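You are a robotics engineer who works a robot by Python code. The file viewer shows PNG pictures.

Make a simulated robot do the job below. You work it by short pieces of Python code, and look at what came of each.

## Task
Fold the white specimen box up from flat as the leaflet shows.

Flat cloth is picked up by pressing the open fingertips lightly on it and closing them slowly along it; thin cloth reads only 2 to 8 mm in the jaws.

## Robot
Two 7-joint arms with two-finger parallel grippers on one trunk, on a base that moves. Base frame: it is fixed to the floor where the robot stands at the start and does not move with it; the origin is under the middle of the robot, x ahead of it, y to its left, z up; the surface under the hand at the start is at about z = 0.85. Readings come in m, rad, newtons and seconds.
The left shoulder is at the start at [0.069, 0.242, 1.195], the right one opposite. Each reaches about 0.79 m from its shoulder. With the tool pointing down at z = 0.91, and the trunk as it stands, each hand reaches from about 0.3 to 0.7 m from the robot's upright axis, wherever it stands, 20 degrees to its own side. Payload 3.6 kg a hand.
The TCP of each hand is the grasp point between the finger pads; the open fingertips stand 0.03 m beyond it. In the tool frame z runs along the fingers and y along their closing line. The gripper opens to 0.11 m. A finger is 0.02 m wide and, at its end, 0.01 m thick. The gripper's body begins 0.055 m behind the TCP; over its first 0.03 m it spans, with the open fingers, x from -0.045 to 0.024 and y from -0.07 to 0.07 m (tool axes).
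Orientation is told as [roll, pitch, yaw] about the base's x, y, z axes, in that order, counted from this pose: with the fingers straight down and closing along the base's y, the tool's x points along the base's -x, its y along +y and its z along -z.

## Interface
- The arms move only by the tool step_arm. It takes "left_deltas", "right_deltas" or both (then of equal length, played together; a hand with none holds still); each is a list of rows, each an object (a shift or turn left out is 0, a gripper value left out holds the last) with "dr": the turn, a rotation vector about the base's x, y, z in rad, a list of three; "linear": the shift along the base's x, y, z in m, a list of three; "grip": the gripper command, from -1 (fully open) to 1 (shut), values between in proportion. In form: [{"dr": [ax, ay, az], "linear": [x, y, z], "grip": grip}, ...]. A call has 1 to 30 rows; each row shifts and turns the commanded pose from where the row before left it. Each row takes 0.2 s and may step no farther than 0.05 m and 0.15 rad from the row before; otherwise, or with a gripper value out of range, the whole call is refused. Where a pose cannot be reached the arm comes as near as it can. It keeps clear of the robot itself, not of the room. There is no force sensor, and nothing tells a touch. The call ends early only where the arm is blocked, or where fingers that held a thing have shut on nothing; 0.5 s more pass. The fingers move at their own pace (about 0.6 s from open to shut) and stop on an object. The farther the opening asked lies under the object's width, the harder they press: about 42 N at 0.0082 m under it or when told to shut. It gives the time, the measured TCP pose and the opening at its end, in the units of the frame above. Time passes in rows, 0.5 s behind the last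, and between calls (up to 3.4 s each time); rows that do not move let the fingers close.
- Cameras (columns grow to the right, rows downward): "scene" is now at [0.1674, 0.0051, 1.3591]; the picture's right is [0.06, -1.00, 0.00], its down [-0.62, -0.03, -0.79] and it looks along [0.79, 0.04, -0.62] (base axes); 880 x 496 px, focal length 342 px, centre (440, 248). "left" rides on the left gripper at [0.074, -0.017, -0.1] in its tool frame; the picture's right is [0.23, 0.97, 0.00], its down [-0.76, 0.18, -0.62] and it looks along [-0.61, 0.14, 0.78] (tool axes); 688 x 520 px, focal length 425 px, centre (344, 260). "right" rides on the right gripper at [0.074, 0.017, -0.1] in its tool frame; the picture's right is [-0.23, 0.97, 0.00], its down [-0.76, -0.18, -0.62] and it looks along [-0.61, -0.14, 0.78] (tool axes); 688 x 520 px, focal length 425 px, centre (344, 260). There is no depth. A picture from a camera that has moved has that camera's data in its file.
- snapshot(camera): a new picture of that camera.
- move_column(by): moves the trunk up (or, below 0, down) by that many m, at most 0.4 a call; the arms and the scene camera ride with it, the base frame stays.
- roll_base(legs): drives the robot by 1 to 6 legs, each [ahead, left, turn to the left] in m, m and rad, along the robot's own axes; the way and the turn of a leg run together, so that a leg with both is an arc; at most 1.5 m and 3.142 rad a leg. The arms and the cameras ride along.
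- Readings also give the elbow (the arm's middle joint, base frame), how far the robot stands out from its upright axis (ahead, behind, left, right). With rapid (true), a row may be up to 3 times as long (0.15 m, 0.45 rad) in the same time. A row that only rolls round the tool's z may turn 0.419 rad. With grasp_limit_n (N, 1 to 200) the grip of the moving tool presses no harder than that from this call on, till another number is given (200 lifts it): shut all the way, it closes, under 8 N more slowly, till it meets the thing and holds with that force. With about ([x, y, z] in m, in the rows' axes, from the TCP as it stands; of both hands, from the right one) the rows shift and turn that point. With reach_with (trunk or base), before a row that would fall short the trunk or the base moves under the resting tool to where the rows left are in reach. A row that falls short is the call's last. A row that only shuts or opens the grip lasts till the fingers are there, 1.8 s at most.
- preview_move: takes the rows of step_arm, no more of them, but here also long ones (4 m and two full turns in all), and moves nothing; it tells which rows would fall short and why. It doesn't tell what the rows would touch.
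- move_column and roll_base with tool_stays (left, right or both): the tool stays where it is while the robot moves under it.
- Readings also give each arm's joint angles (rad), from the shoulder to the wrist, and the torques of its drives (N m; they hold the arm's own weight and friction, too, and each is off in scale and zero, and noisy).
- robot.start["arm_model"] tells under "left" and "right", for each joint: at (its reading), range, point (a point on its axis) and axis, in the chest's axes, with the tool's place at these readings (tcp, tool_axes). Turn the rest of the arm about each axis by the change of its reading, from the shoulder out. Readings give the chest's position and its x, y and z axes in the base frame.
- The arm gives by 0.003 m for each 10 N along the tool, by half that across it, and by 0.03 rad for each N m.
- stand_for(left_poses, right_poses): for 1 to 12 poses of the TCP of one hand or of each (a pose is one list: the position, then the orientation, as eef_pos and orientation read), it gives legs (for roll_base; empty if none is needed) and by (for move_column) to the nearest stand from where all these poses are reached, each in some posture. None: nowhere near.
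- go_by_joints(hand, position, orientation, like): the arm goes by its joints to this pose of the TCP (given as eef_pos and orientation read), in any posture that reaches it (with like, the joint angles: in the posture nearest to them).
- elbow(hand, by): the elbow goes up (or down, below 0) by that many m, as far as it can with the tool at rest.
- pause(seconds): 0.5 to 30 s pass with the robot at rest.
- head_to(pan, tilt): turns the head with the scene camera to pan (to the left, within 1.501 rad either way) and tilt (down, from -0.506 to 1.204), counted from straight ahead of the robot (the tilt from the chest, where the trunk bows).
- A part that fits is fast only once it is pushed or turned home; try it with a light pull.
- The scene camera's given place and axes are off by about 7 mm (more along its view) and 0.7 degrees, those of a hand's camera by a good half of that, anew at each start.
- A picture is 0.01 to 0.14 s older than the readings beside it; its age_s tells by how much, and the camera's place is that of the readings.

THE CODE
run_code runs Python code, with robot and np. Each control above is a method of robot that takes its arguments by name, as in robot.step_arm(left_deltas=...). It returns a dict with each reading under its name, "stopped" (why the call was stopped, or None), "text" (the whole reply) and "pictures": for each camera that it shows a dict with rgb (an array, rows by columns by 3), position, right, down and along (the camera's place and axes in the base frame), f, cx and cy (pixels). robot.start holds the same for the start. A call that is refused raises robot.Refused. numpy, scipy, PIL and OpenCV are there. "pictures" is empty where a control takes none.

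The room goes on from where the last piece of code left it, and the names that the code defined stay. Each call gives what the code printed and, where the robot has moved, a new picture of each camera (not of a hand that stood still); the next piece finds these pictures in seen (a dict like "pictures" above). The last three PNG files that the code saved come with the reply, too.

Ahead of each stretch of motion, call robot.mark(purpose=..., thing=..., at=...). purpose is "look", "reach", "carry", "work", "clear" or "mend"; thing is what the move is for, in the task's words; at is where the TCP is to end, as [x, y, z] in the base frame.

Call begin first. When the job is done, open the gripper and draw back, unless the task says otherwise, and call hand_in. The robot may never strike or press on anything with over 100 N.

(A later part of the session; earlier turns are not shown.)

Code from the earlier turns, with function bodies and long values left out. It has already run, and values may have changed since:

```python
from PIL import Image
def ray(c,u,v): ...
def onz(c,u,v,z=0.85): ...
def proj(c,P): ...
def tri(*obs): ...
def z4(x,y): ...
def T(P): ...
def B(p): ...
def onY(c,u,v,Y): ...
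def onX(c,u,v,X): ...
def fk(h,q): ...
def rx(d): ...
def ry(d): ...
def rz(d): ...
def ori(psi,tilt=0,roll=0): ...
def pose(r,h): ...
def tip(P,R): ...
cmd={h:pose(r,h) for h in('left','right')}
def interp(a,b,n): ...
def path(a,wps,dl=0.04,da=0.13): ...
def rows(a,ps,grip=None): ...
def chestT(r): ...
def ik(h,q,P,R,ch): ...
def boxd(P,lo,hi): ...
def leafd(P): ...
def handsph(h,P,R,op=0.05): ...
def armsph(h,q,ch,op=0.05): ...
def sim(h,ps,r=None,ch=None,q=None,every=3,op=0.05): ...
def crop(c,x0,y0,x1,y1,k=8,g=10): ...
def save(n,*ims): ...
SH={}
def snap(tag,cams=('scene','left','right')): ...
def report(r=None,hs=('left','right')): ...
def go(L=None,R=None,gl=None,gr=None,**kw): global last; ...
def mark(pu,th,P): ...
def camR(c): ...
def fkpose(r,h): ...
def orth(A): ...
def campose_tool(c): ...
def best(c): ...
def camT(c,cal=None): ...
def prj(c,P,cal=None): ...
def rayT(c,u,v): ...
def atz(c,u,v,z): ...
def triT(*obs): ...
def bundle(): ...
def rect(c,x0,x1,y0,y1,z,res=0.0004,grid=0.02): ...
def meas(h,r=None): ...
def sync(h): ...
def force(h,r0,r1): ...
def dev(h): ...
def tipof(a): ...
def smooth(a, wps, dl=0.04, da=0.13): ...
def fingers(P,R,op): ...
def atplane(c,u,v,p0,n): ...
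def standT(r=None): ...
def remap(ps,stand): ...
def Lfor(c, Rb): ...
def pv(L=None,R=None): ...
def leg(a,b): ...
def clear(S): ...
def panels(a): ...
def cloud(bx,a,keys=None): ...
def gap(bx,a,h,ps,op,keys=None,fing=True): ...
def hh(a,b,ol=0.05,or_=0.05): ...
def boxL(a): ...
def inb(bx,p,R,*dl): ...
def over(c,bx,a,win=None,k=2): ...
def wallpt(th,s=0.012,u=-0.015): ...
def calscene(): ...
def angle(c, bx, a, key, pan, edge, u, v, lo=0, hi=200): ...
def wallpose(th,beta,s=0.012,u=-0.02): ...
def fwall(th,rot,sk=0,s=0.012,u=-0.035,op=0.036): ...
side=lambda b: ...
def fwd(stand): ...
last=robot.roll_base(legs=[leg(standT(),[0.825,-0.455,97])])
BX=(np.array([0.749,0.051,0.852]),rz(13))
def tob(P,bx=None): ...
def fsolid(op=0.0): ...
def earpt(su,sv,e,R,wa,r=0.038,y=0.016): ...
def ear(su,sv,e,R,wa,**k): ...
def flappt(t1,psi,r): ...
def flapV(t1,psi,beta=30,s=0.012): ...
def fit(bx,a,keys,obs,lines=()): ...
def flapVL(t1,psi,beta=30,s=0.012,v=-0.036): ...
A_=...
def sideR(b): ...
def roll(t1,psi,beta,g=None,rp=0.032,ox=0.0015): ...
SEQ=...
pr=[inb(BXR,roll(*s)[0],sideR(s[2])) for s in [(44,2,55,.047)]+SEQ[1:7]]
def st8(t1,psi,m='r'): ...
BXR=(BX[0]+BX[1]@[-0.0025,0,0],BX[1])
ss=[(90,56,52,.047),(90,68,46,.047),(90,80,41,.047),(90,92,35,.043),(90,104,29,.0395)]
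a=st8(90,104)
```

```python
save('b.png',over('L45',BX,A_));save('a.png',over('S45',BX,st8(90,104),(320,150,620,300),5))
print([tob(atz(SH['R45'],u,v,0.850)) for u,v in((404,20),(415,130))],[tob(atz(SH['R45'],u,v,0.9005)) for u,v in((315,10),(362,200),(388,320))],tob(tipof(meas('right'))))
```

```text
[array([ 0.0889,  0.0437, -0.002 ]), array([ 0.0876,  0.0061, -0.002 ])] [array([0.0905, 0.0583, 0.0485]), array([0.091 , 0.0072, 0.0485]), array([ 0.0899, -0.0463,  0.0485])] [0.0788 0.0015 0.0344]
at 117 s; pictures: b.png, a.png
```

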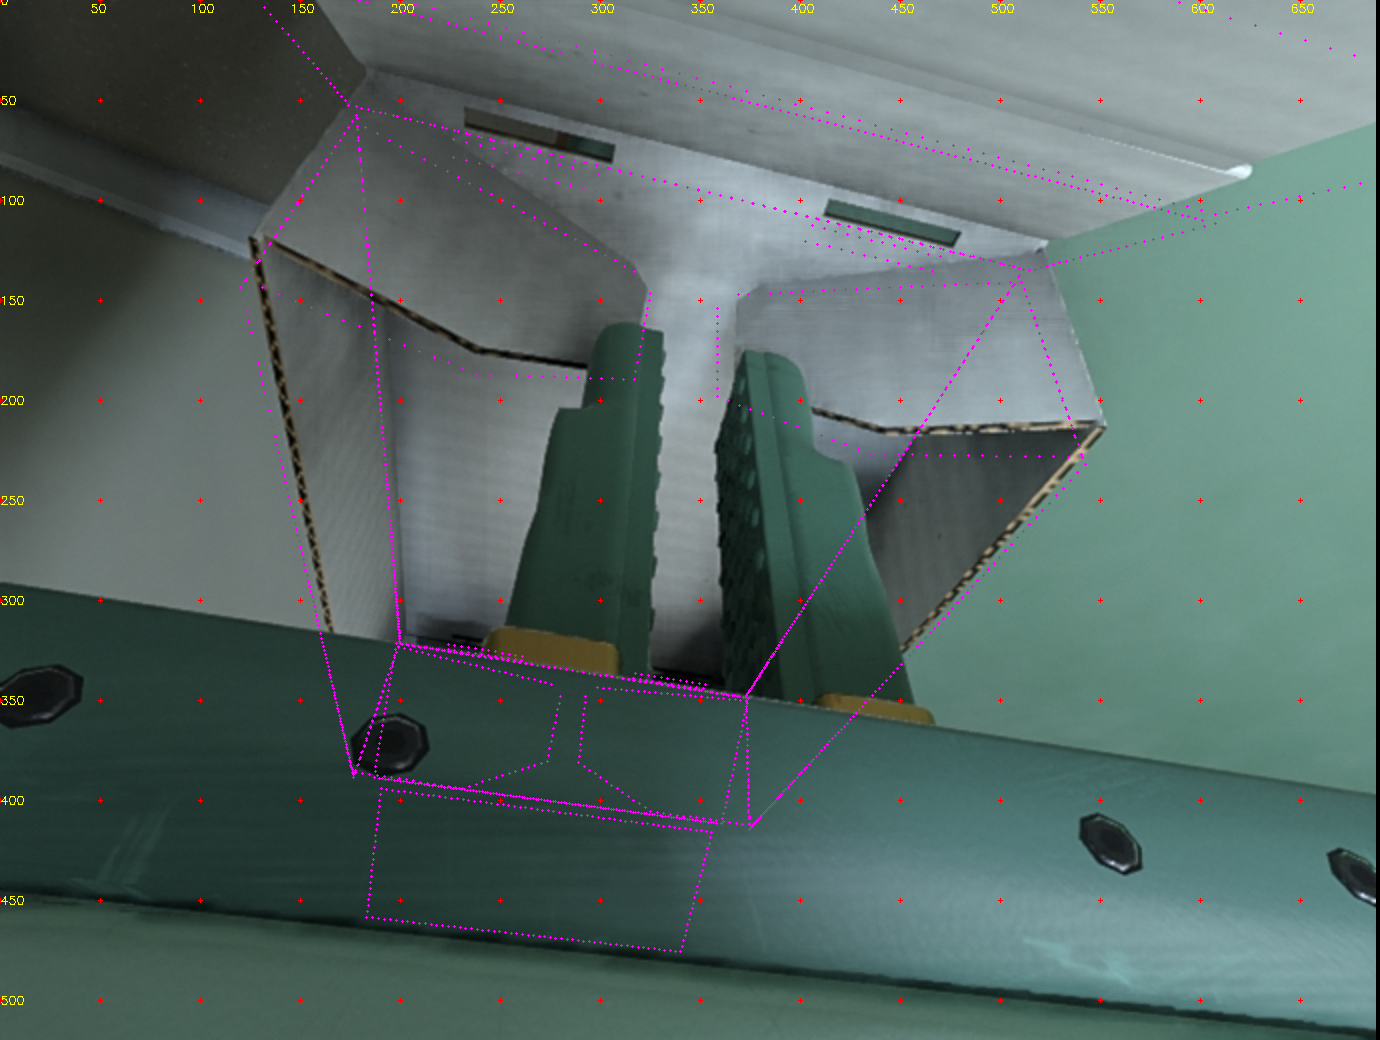

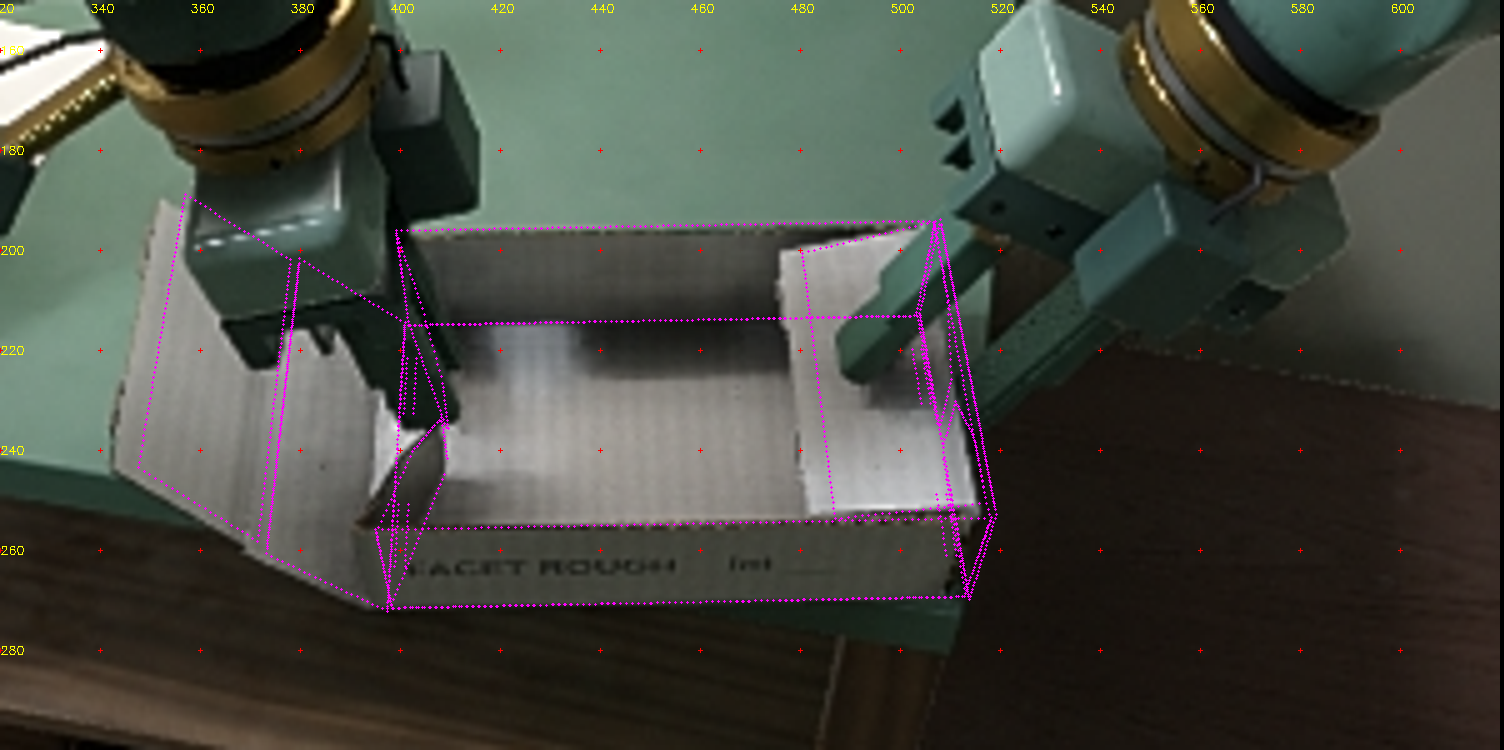

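```python
BXR=(BX[0]+BX[1]@[-0.0085,0.0,0],BX[1]);BX=(BX[0]+BX[1]@[-0.0065,0.001,0],BX[1]);A_.update(fl=114,bl=114,f=89,b=89)
ss=[(89,110,25),(90,122,18),(90,134,12),(90,145,7),(90,154,3),(90,163,0)]
rs=[roll(*s,rp=0.0275,ox=ox) for s,ox in zip(ss,(.004,.002,.0015,.0015,.0015,.0017))];print(rs)
go(R=[inb(BXR,r_[0],sideR(s[2])) for s,r_ in zip(ss,rs)],gr={i:max(0.0122,r_[1]) for i,r_ in enumerate(rs)},grasp_limit_n=14);dev('right');dev('left')
snap(46)
a=st8(90,162)
save('b.png',over('R46',BXR,a));save('a.png',over('S46',BX,a,(440,160,570,290),6),crop(SH['S46'],440,160,570,290,6,1000));save('c.png',crop(SH['L46'],170,280,430,370,6,1000))
```

```text
[(array([0.0837, 0.    , 0.0344]), np.float64(0.034036531329421735), array([0.004 , 0.0268])), (array([0.0834, 0.    , 0.0312]), np.float64(0.0287653934417159), array([0.002 , 0.0264])), (array([0.0847, 0.    , 0.0281]), np.float64(0.024098088305823342), array([0.0015, 0.0254])), (array([0.0866, 0.    , 0.0256]), np.float64(0.01989666907608735), array([0.0015, 0.0242])), (array([0.0884, 0.    , 0.0238]), np.float64(0.016163073827712753), array([0.0015, 0.0233])), (array([0.0905, 0.    , 0.0222]), np.float64(0.012396457602130213), array([0.0017, 0.0222]))]
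t 118.9 stopped None chest [ 0.8184 -0.3991  1.1986]
right tip [0.8297 0.0708 0.8738] dev mm [ 0.8  1.4 -0.4] rot [-0.001 -0.     0.   ] op 0.0165
   q [1.684, 0.297, -1.864, 1.445, -1.995, 1.51, 0.602] tq [15.36, 1.34, 7.43, -0.56, -0.47, 0.15, -0.05] elb [ 1.08 -0.04  1.18] {'leaf': 0.287, 'table': 0.11, 'wall': 0.206, 'shelf': 0.282}
   right best tip [0.8299 0.07   0.8751] dev [1.  0.6 0.9]
   left best tip [0.6709 0.0353 0.8861] dev [-0.3  2.6  1.9]
at 119 s; pictures: scene, right, b.png, a.png, c.png
```

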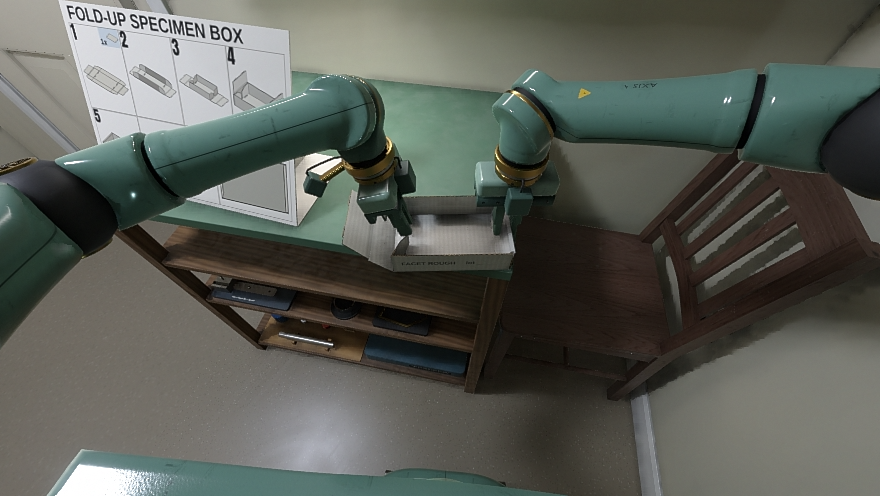

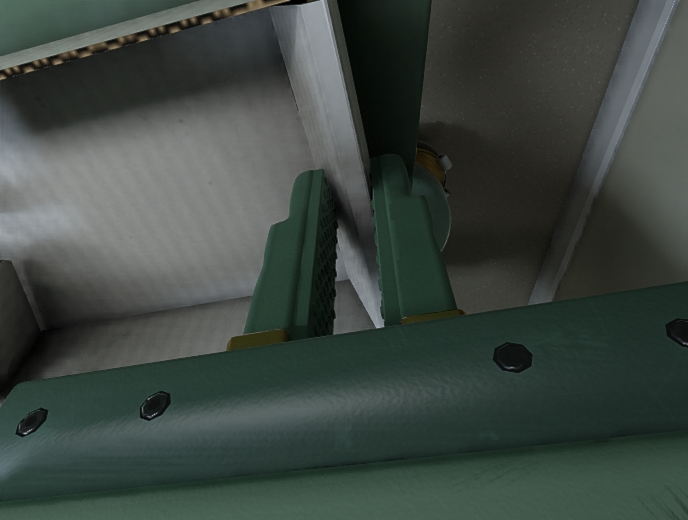

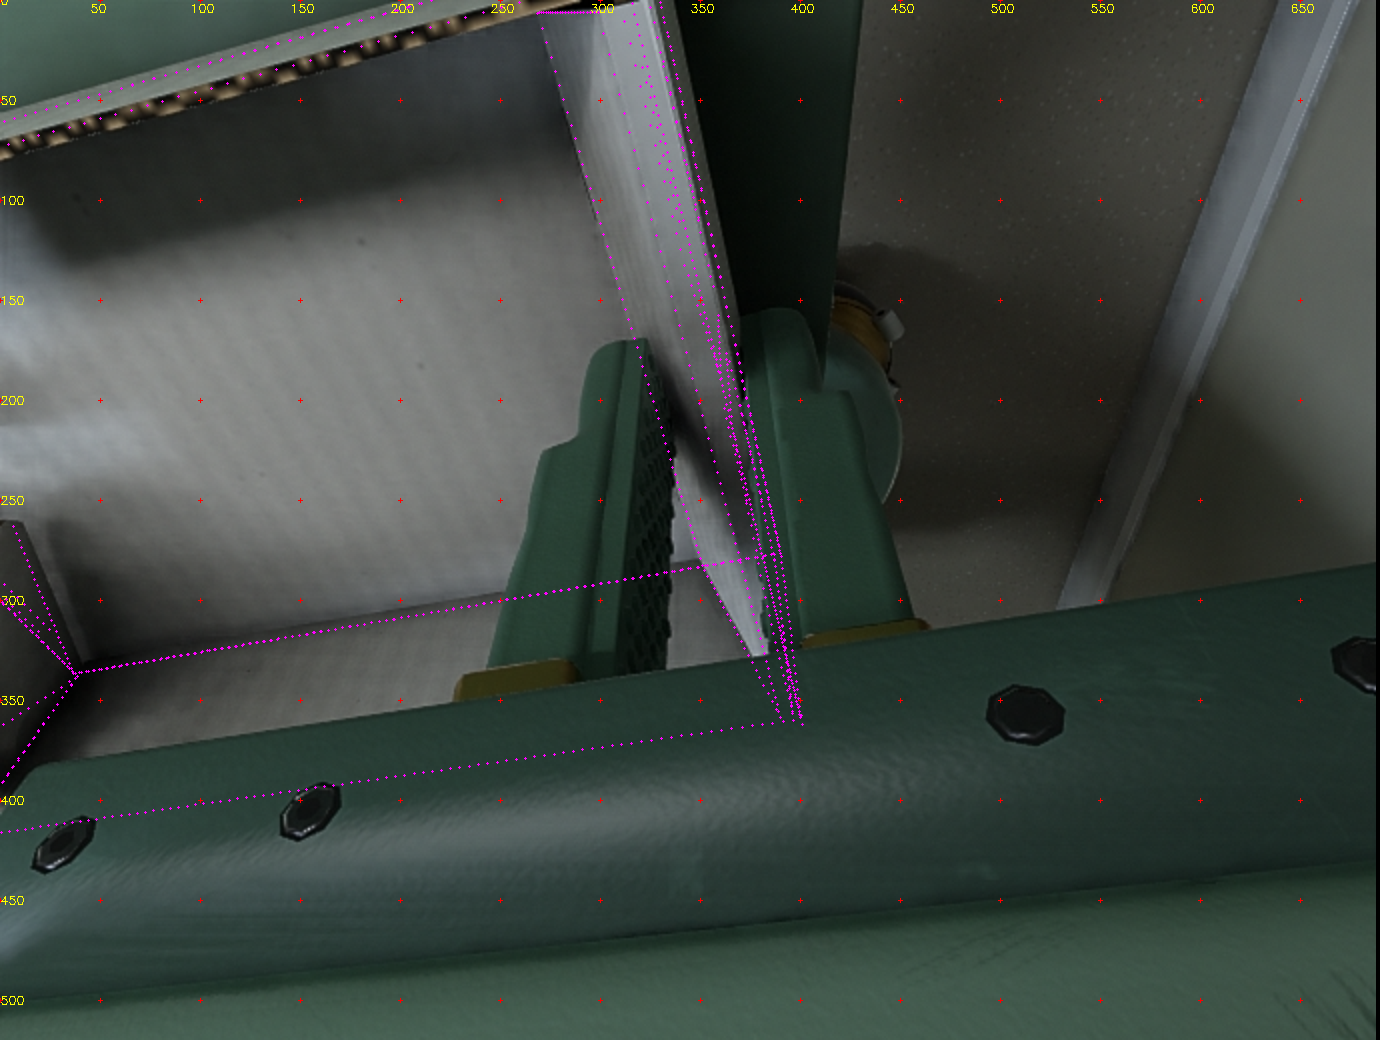

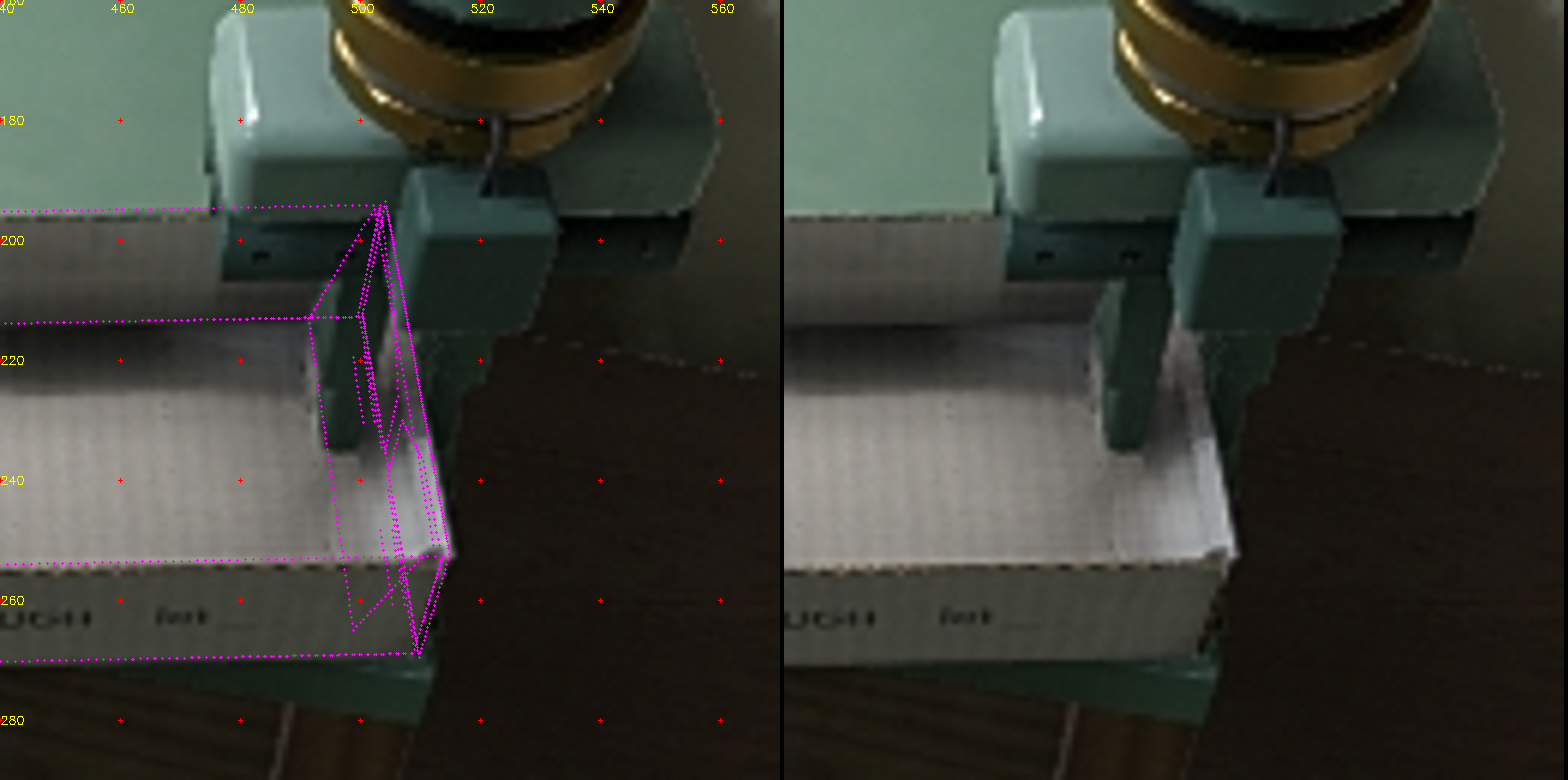

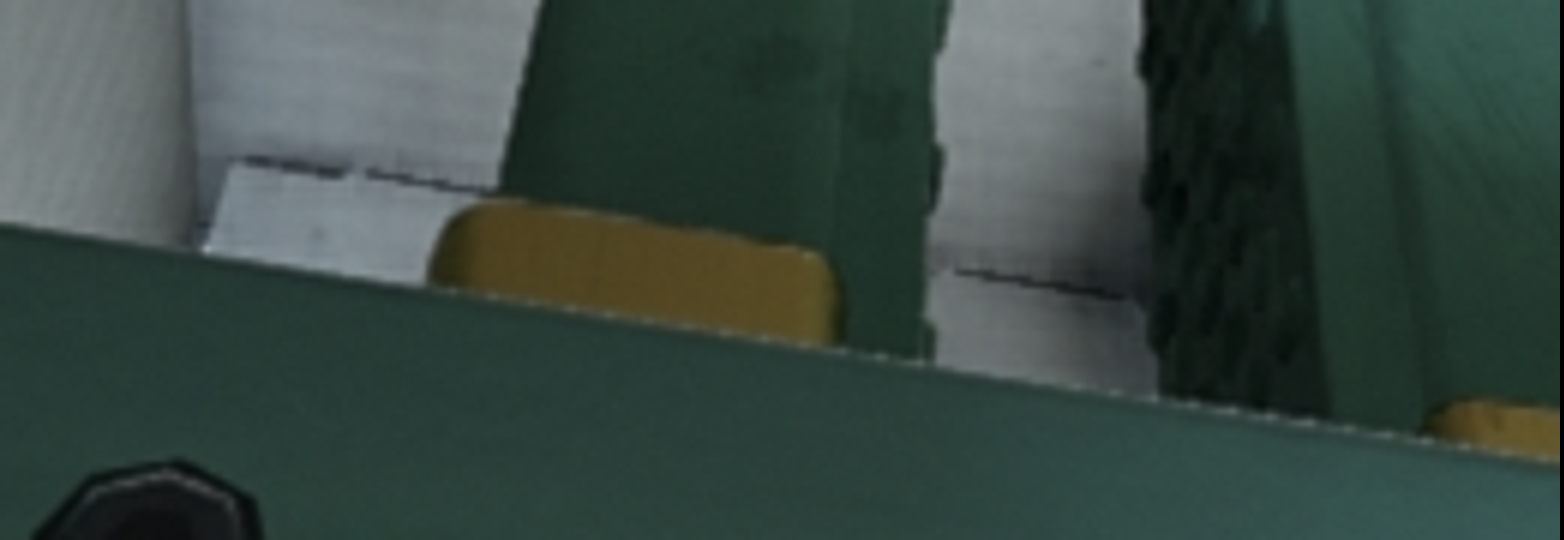

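```python
ra=last
mark('work','right end: press the inner wall out against the ears',inb(BXR,[0.094,0,0.022],sideR(0))[0])
pr=[inb(BXR,[u,0,0.0222],sideR(0)) for u in(0.0912,0.092,0.0928,0.0935,0.094,0.094)]
go(R=pr,gr={0:0},grasp_limit_n=14);dev('right');print(force('right',ra,last))
snap(47)
a=st8(90,180)
save('b.png',crop(SH['R47'],200,0,480,340,3,1000),over('R47',BXR,a,(200,0,480,340),3));save('a.png',over('S47',BX,a,(440,160,570,290),6),crop(SH['S47'],440,160,570,290,6,1000));save('c.png',crop(SH['L47'],170,280,430,370,6,1000))
```

```text
t 120.5 stopped None chest [ 0.8176 -0.3995  1.1987]
right tip [0.8314 0.0703 0.8748] dev mm [-0.5  0.2  0.6] rot [-0.002  0.013  0.001] op 0.0118
   q [1.681, 0.311, -1.859, 1.452, -1.991, 1.499, 0.599] tq [15.01, 2.13, 7.2, -0.99, -0.47, 0.53, -0.15] elb [ 1.09 -0.04  1.18] {'leaf': 0.289, 'table': 0.109, 'wall': 0.203, 'shelf': 0.281}
   right best tip [0.831  0.07   0.8755] dev [-0.9 -0.1  1.3]
[-2.0668  0.6173 -0.3548]
at 120 s; pictures: scene, b.png, a.png, c.png
```

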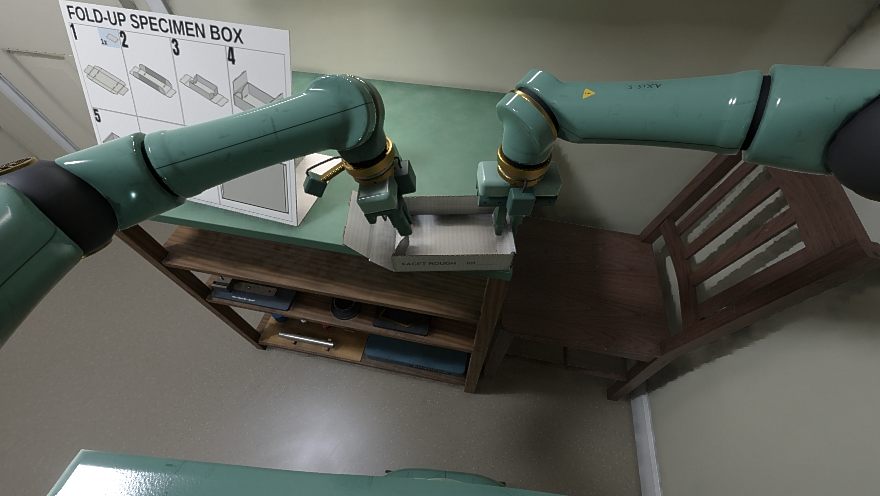

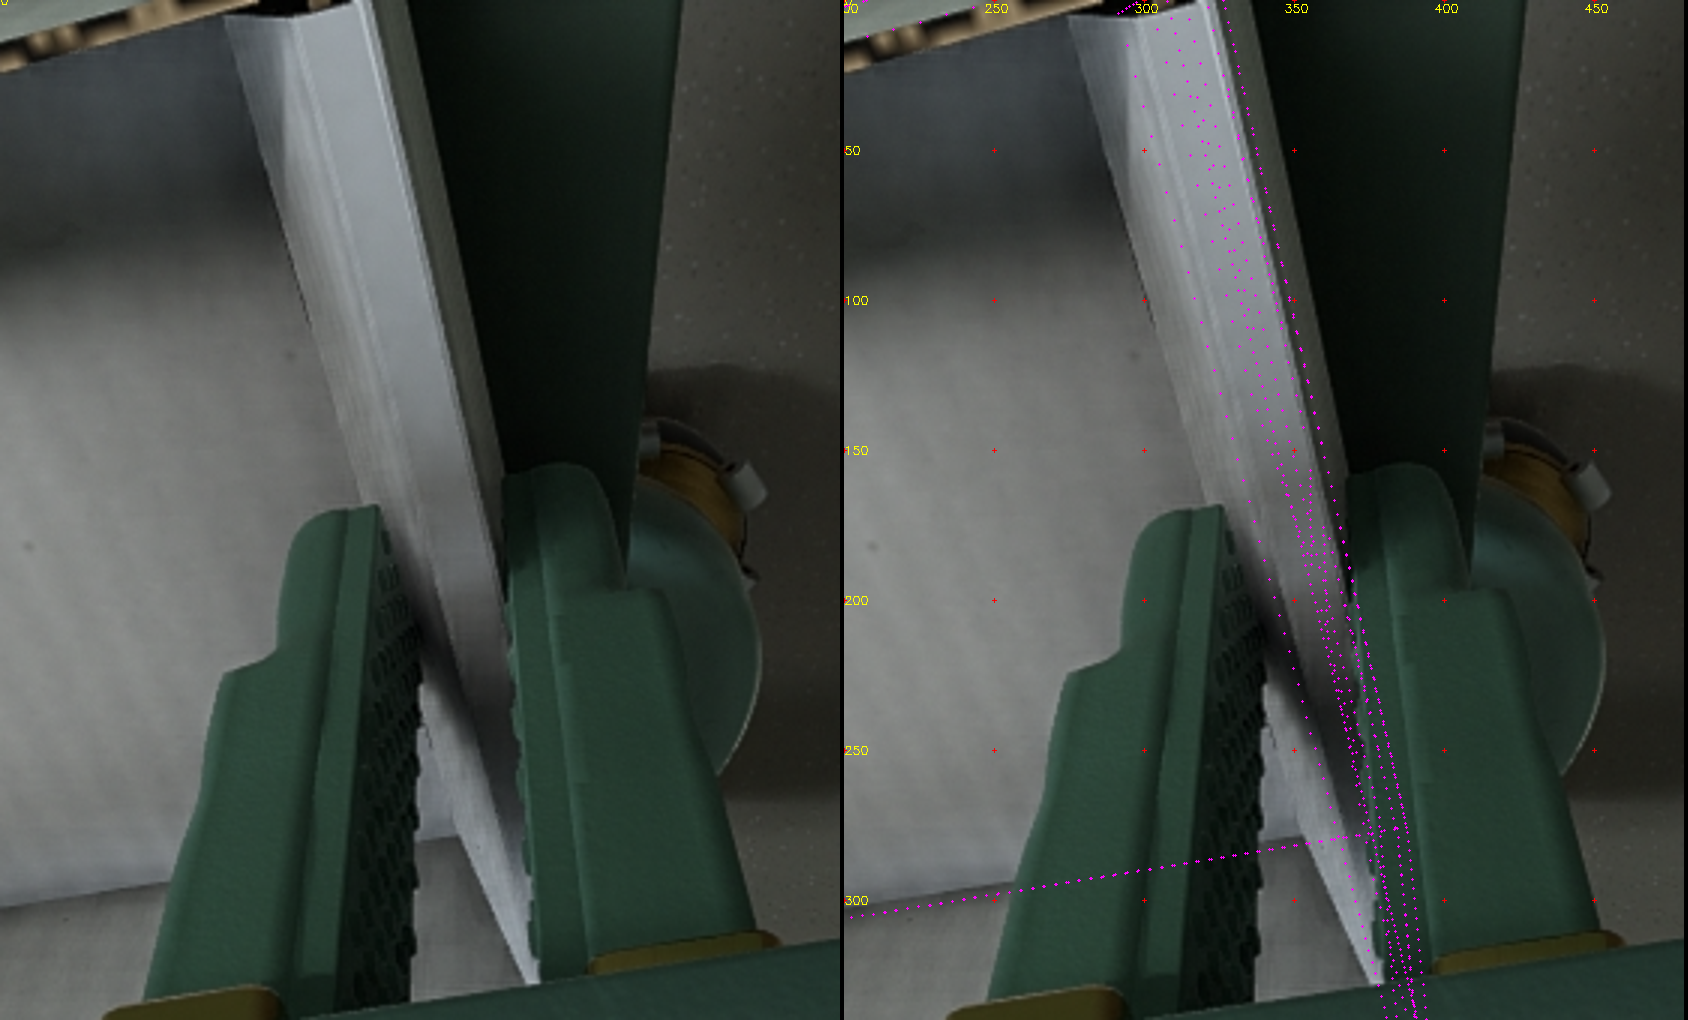

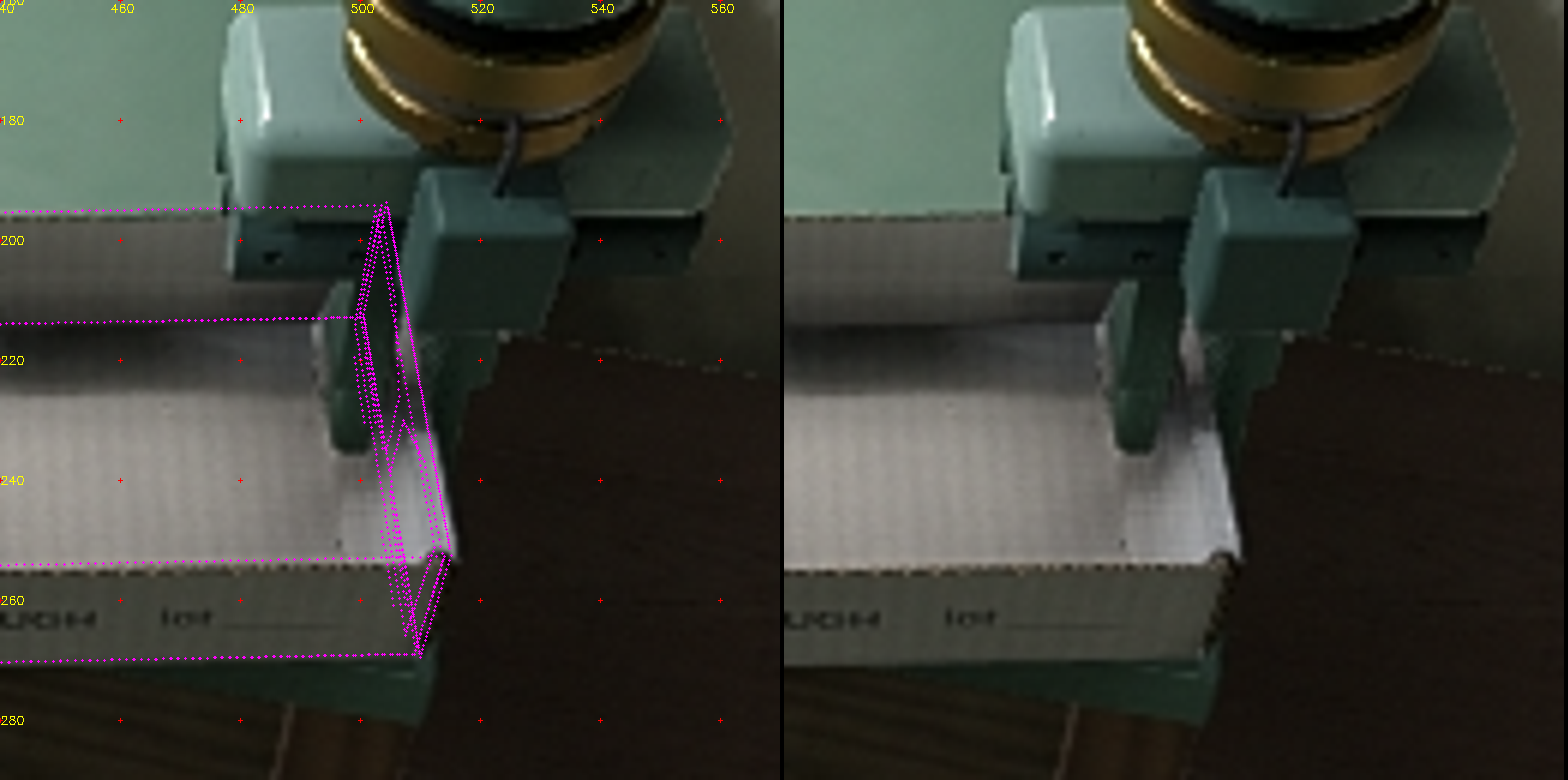

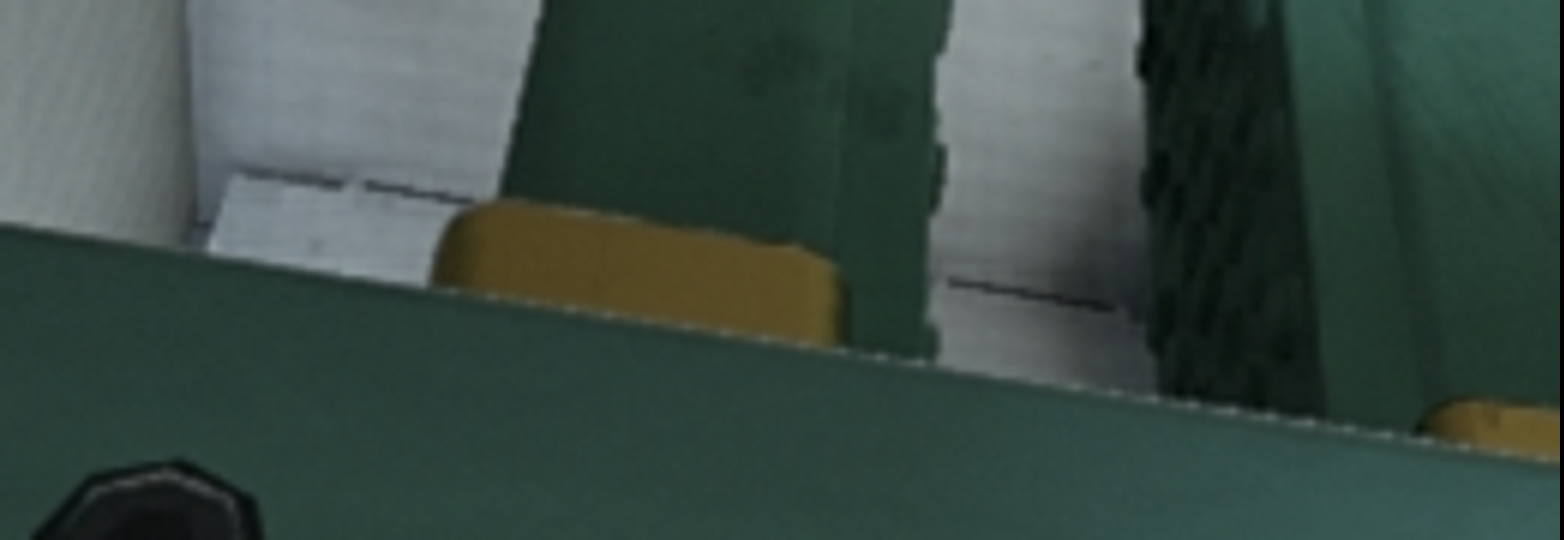

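```python
import inspect
s=robot.snapshot(camera='scene');print({k:v for k,v in s.items() if k not in('pictures',)})
snap(48)
save('a.png',crop(SH['S48'],320,150,620,300,4,50))
Image.fromarray(SH['L48']['rgb']).resize((1376,1040),Image.BICUBIC).save('b.png')
Image.fromarray(SH['R48']['rgb']).resize((1376,1040),Image.BICUBIC).save('c.png')
```

```text
{'stopped': None, 'text': 'taken', 'taken': ''}
at 120 s; pictures: a.png, b.png, c.png
```

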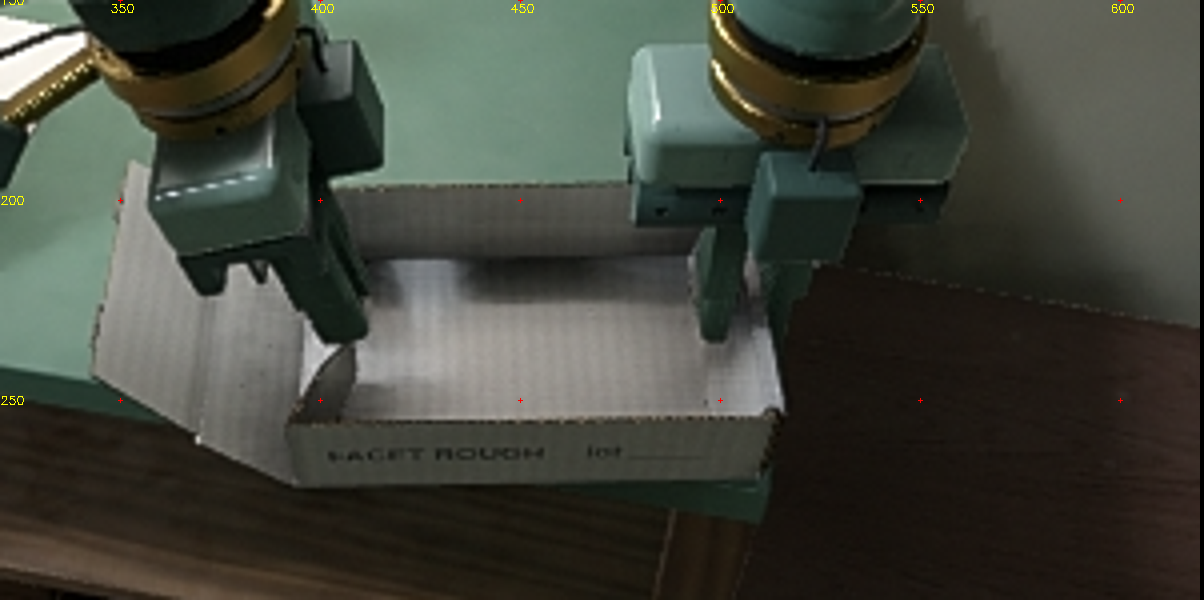

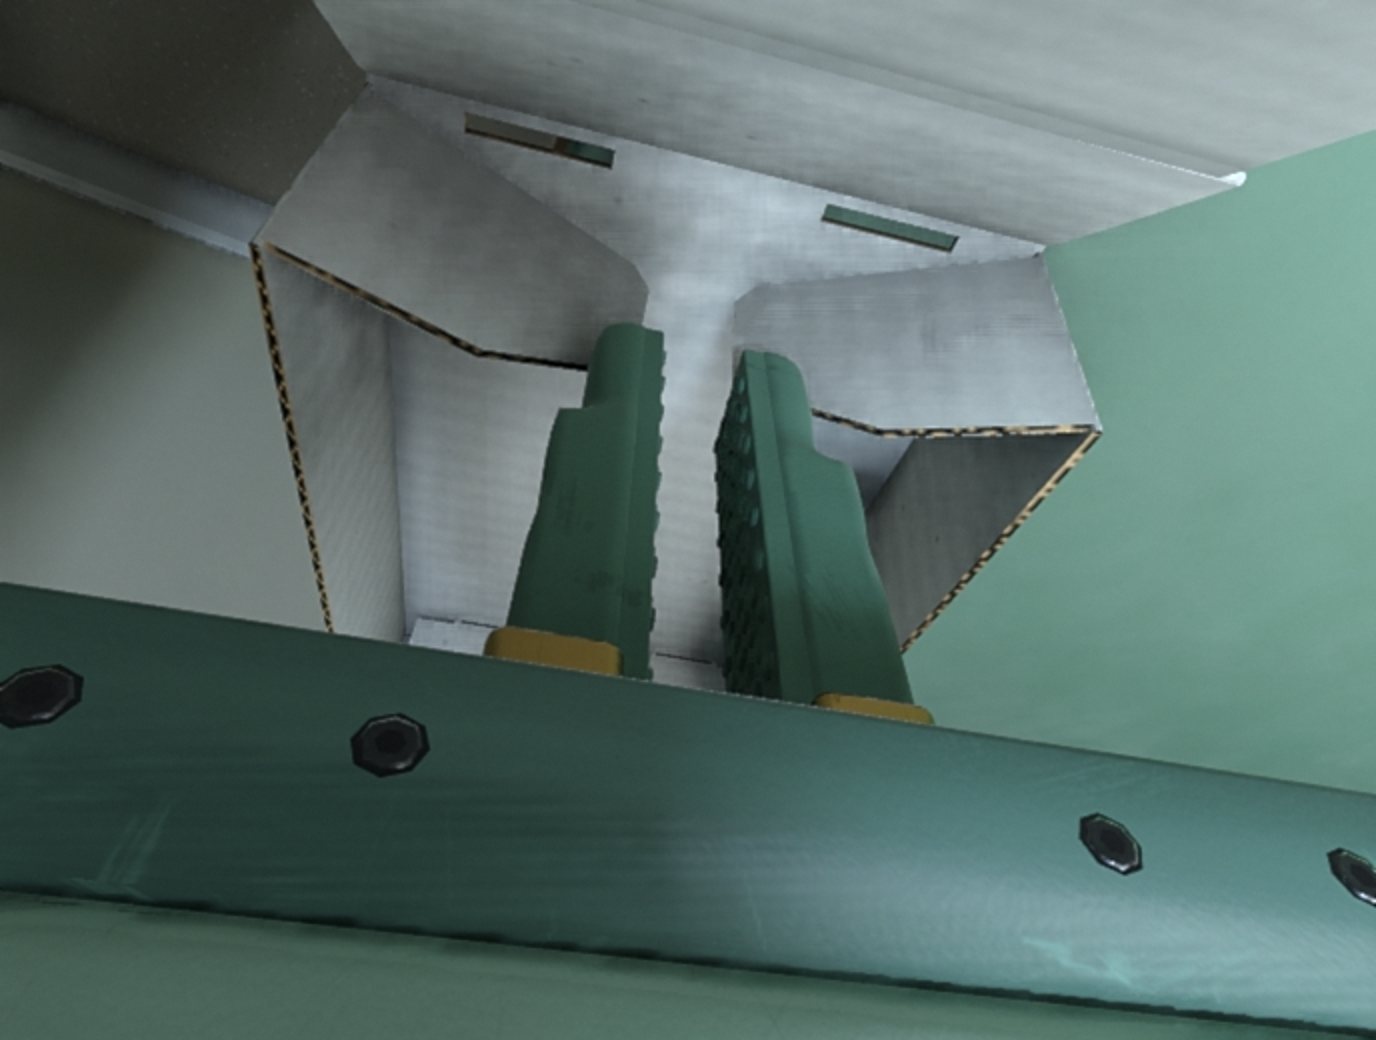

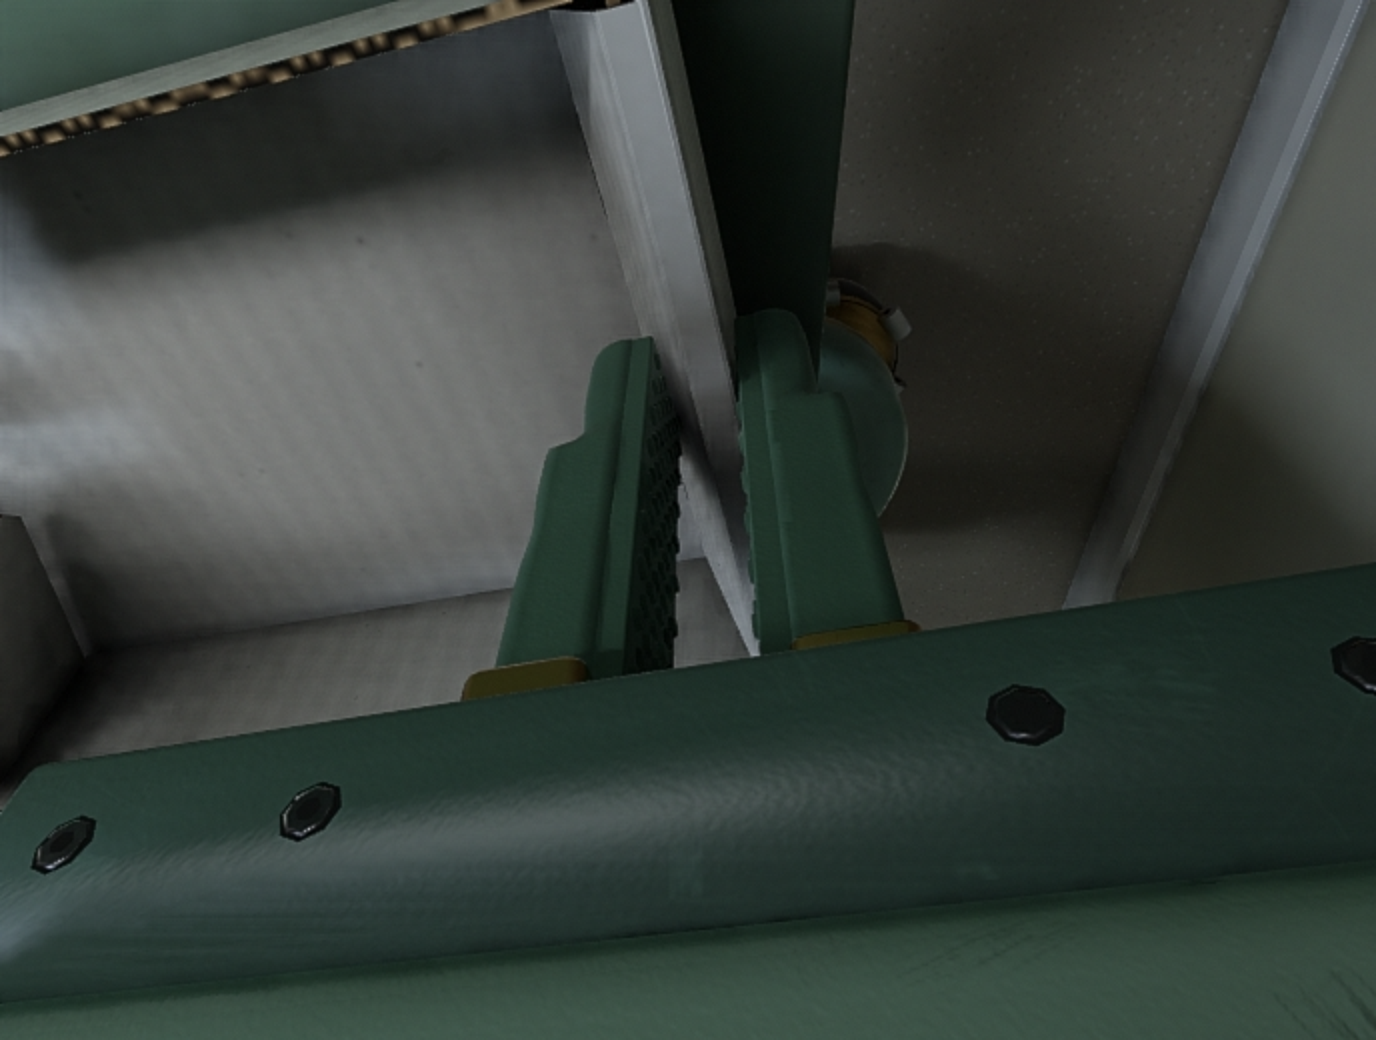

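```python
P,R_=meas('right');tb=BXR[1].T@(P+0.03*R_[:,2]-BXR[0]);print(tb, BXR[1].T@(tipof(cmd['right'])-BXR[0]))
print(BXR[1].T@R_)
print(BX,BXR)
```

```text
[0.0927 0.0001 0.0235] [0.094  0.     0.0222]
[[ 0.      0.9999 -0.0127]
 [ 1.     -0.     -0.0002]
 [-0.0002 -0.0127 -0.9999]]
(array([0.7424, 0.0505, 0.852 ]), array([[ 0.9744, -0.225 ,  0.    ],
       [ 0.225 ,  0.9744,  0.    ],
       [ 0.    ,  0.    ,  1.    ]])) (array([0.7407, 0.0491, 0.852 ]), array([[ 0.9744, -0.225 ,  0.    ],
       [ 0.225 ,  0.9744,  0.    ],
       [ 0.    ,  0.    ,  1.    ]]))
at 120 s; pictures: none, as the robot has not moved
```

```python
ps=[inb(BXR,[0.0915,0,0.020],sideR(-1)),inb(BXR,[0.091,0,0.013],sideR(-2)),inb(BXR,[0.091,0,0.0065],sideR(-2)),inb(BXR,[0.0926,0,0.0065],sideR(-1.5)),inb(BXR,[0.094,0,0.0068],sideR(-1)),inb(BXR,[0.0962,0,0.007],sideR(0)),inb(BXR,[0.0962,0,0.007],sideR(0))]
mark('work','right inner wall of the box',ps[-1][0])
r0=last
go(R=ps,gr={0:0.021,3:0.0165,4:0.013,5:0.0},grasp_limit_n=18)
dev('right');print(force('right',r0,last))
snap(49)
save('a.png',crop(SH['S49'],320,150,620,300,4,50))
save('b.png',crop(SH['L49'],170,280,430,370,5,50))
Image.fromarray(SH['R49']['rgb']).resize((1376,1040),Image.BICUBIC).save('c.png')
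```

```text
t 122.4 stopped None chest [ 0.8177 -0.3998  1.1987]
right tip [0.8344 0.0696 0.86  ] dev mm [-0.1 -1.1  1. ] rot [ 0.    -0.001 -0.002] op 0.0059
   q [1.656, 0.302, -1.873, 1.435, -2.005, 1.485, 0.606] tq [13.88, 0.88, 5.94, -1.04, -0.33, 0.35, -0.04] elb [ 1.08 -0.04  1.17] {'leaf': 0.291, 'table': 0.095, 'wall': 0.205, 'shelf': 0.292}
   right best tip [0.8337 0.0695 0.8605] dev [-0.8 -1.2  1.5]
[1.5011 0.1844 3.508 ]
at 122 s; pictures: scene, right, a.png, b.png, c.png
```

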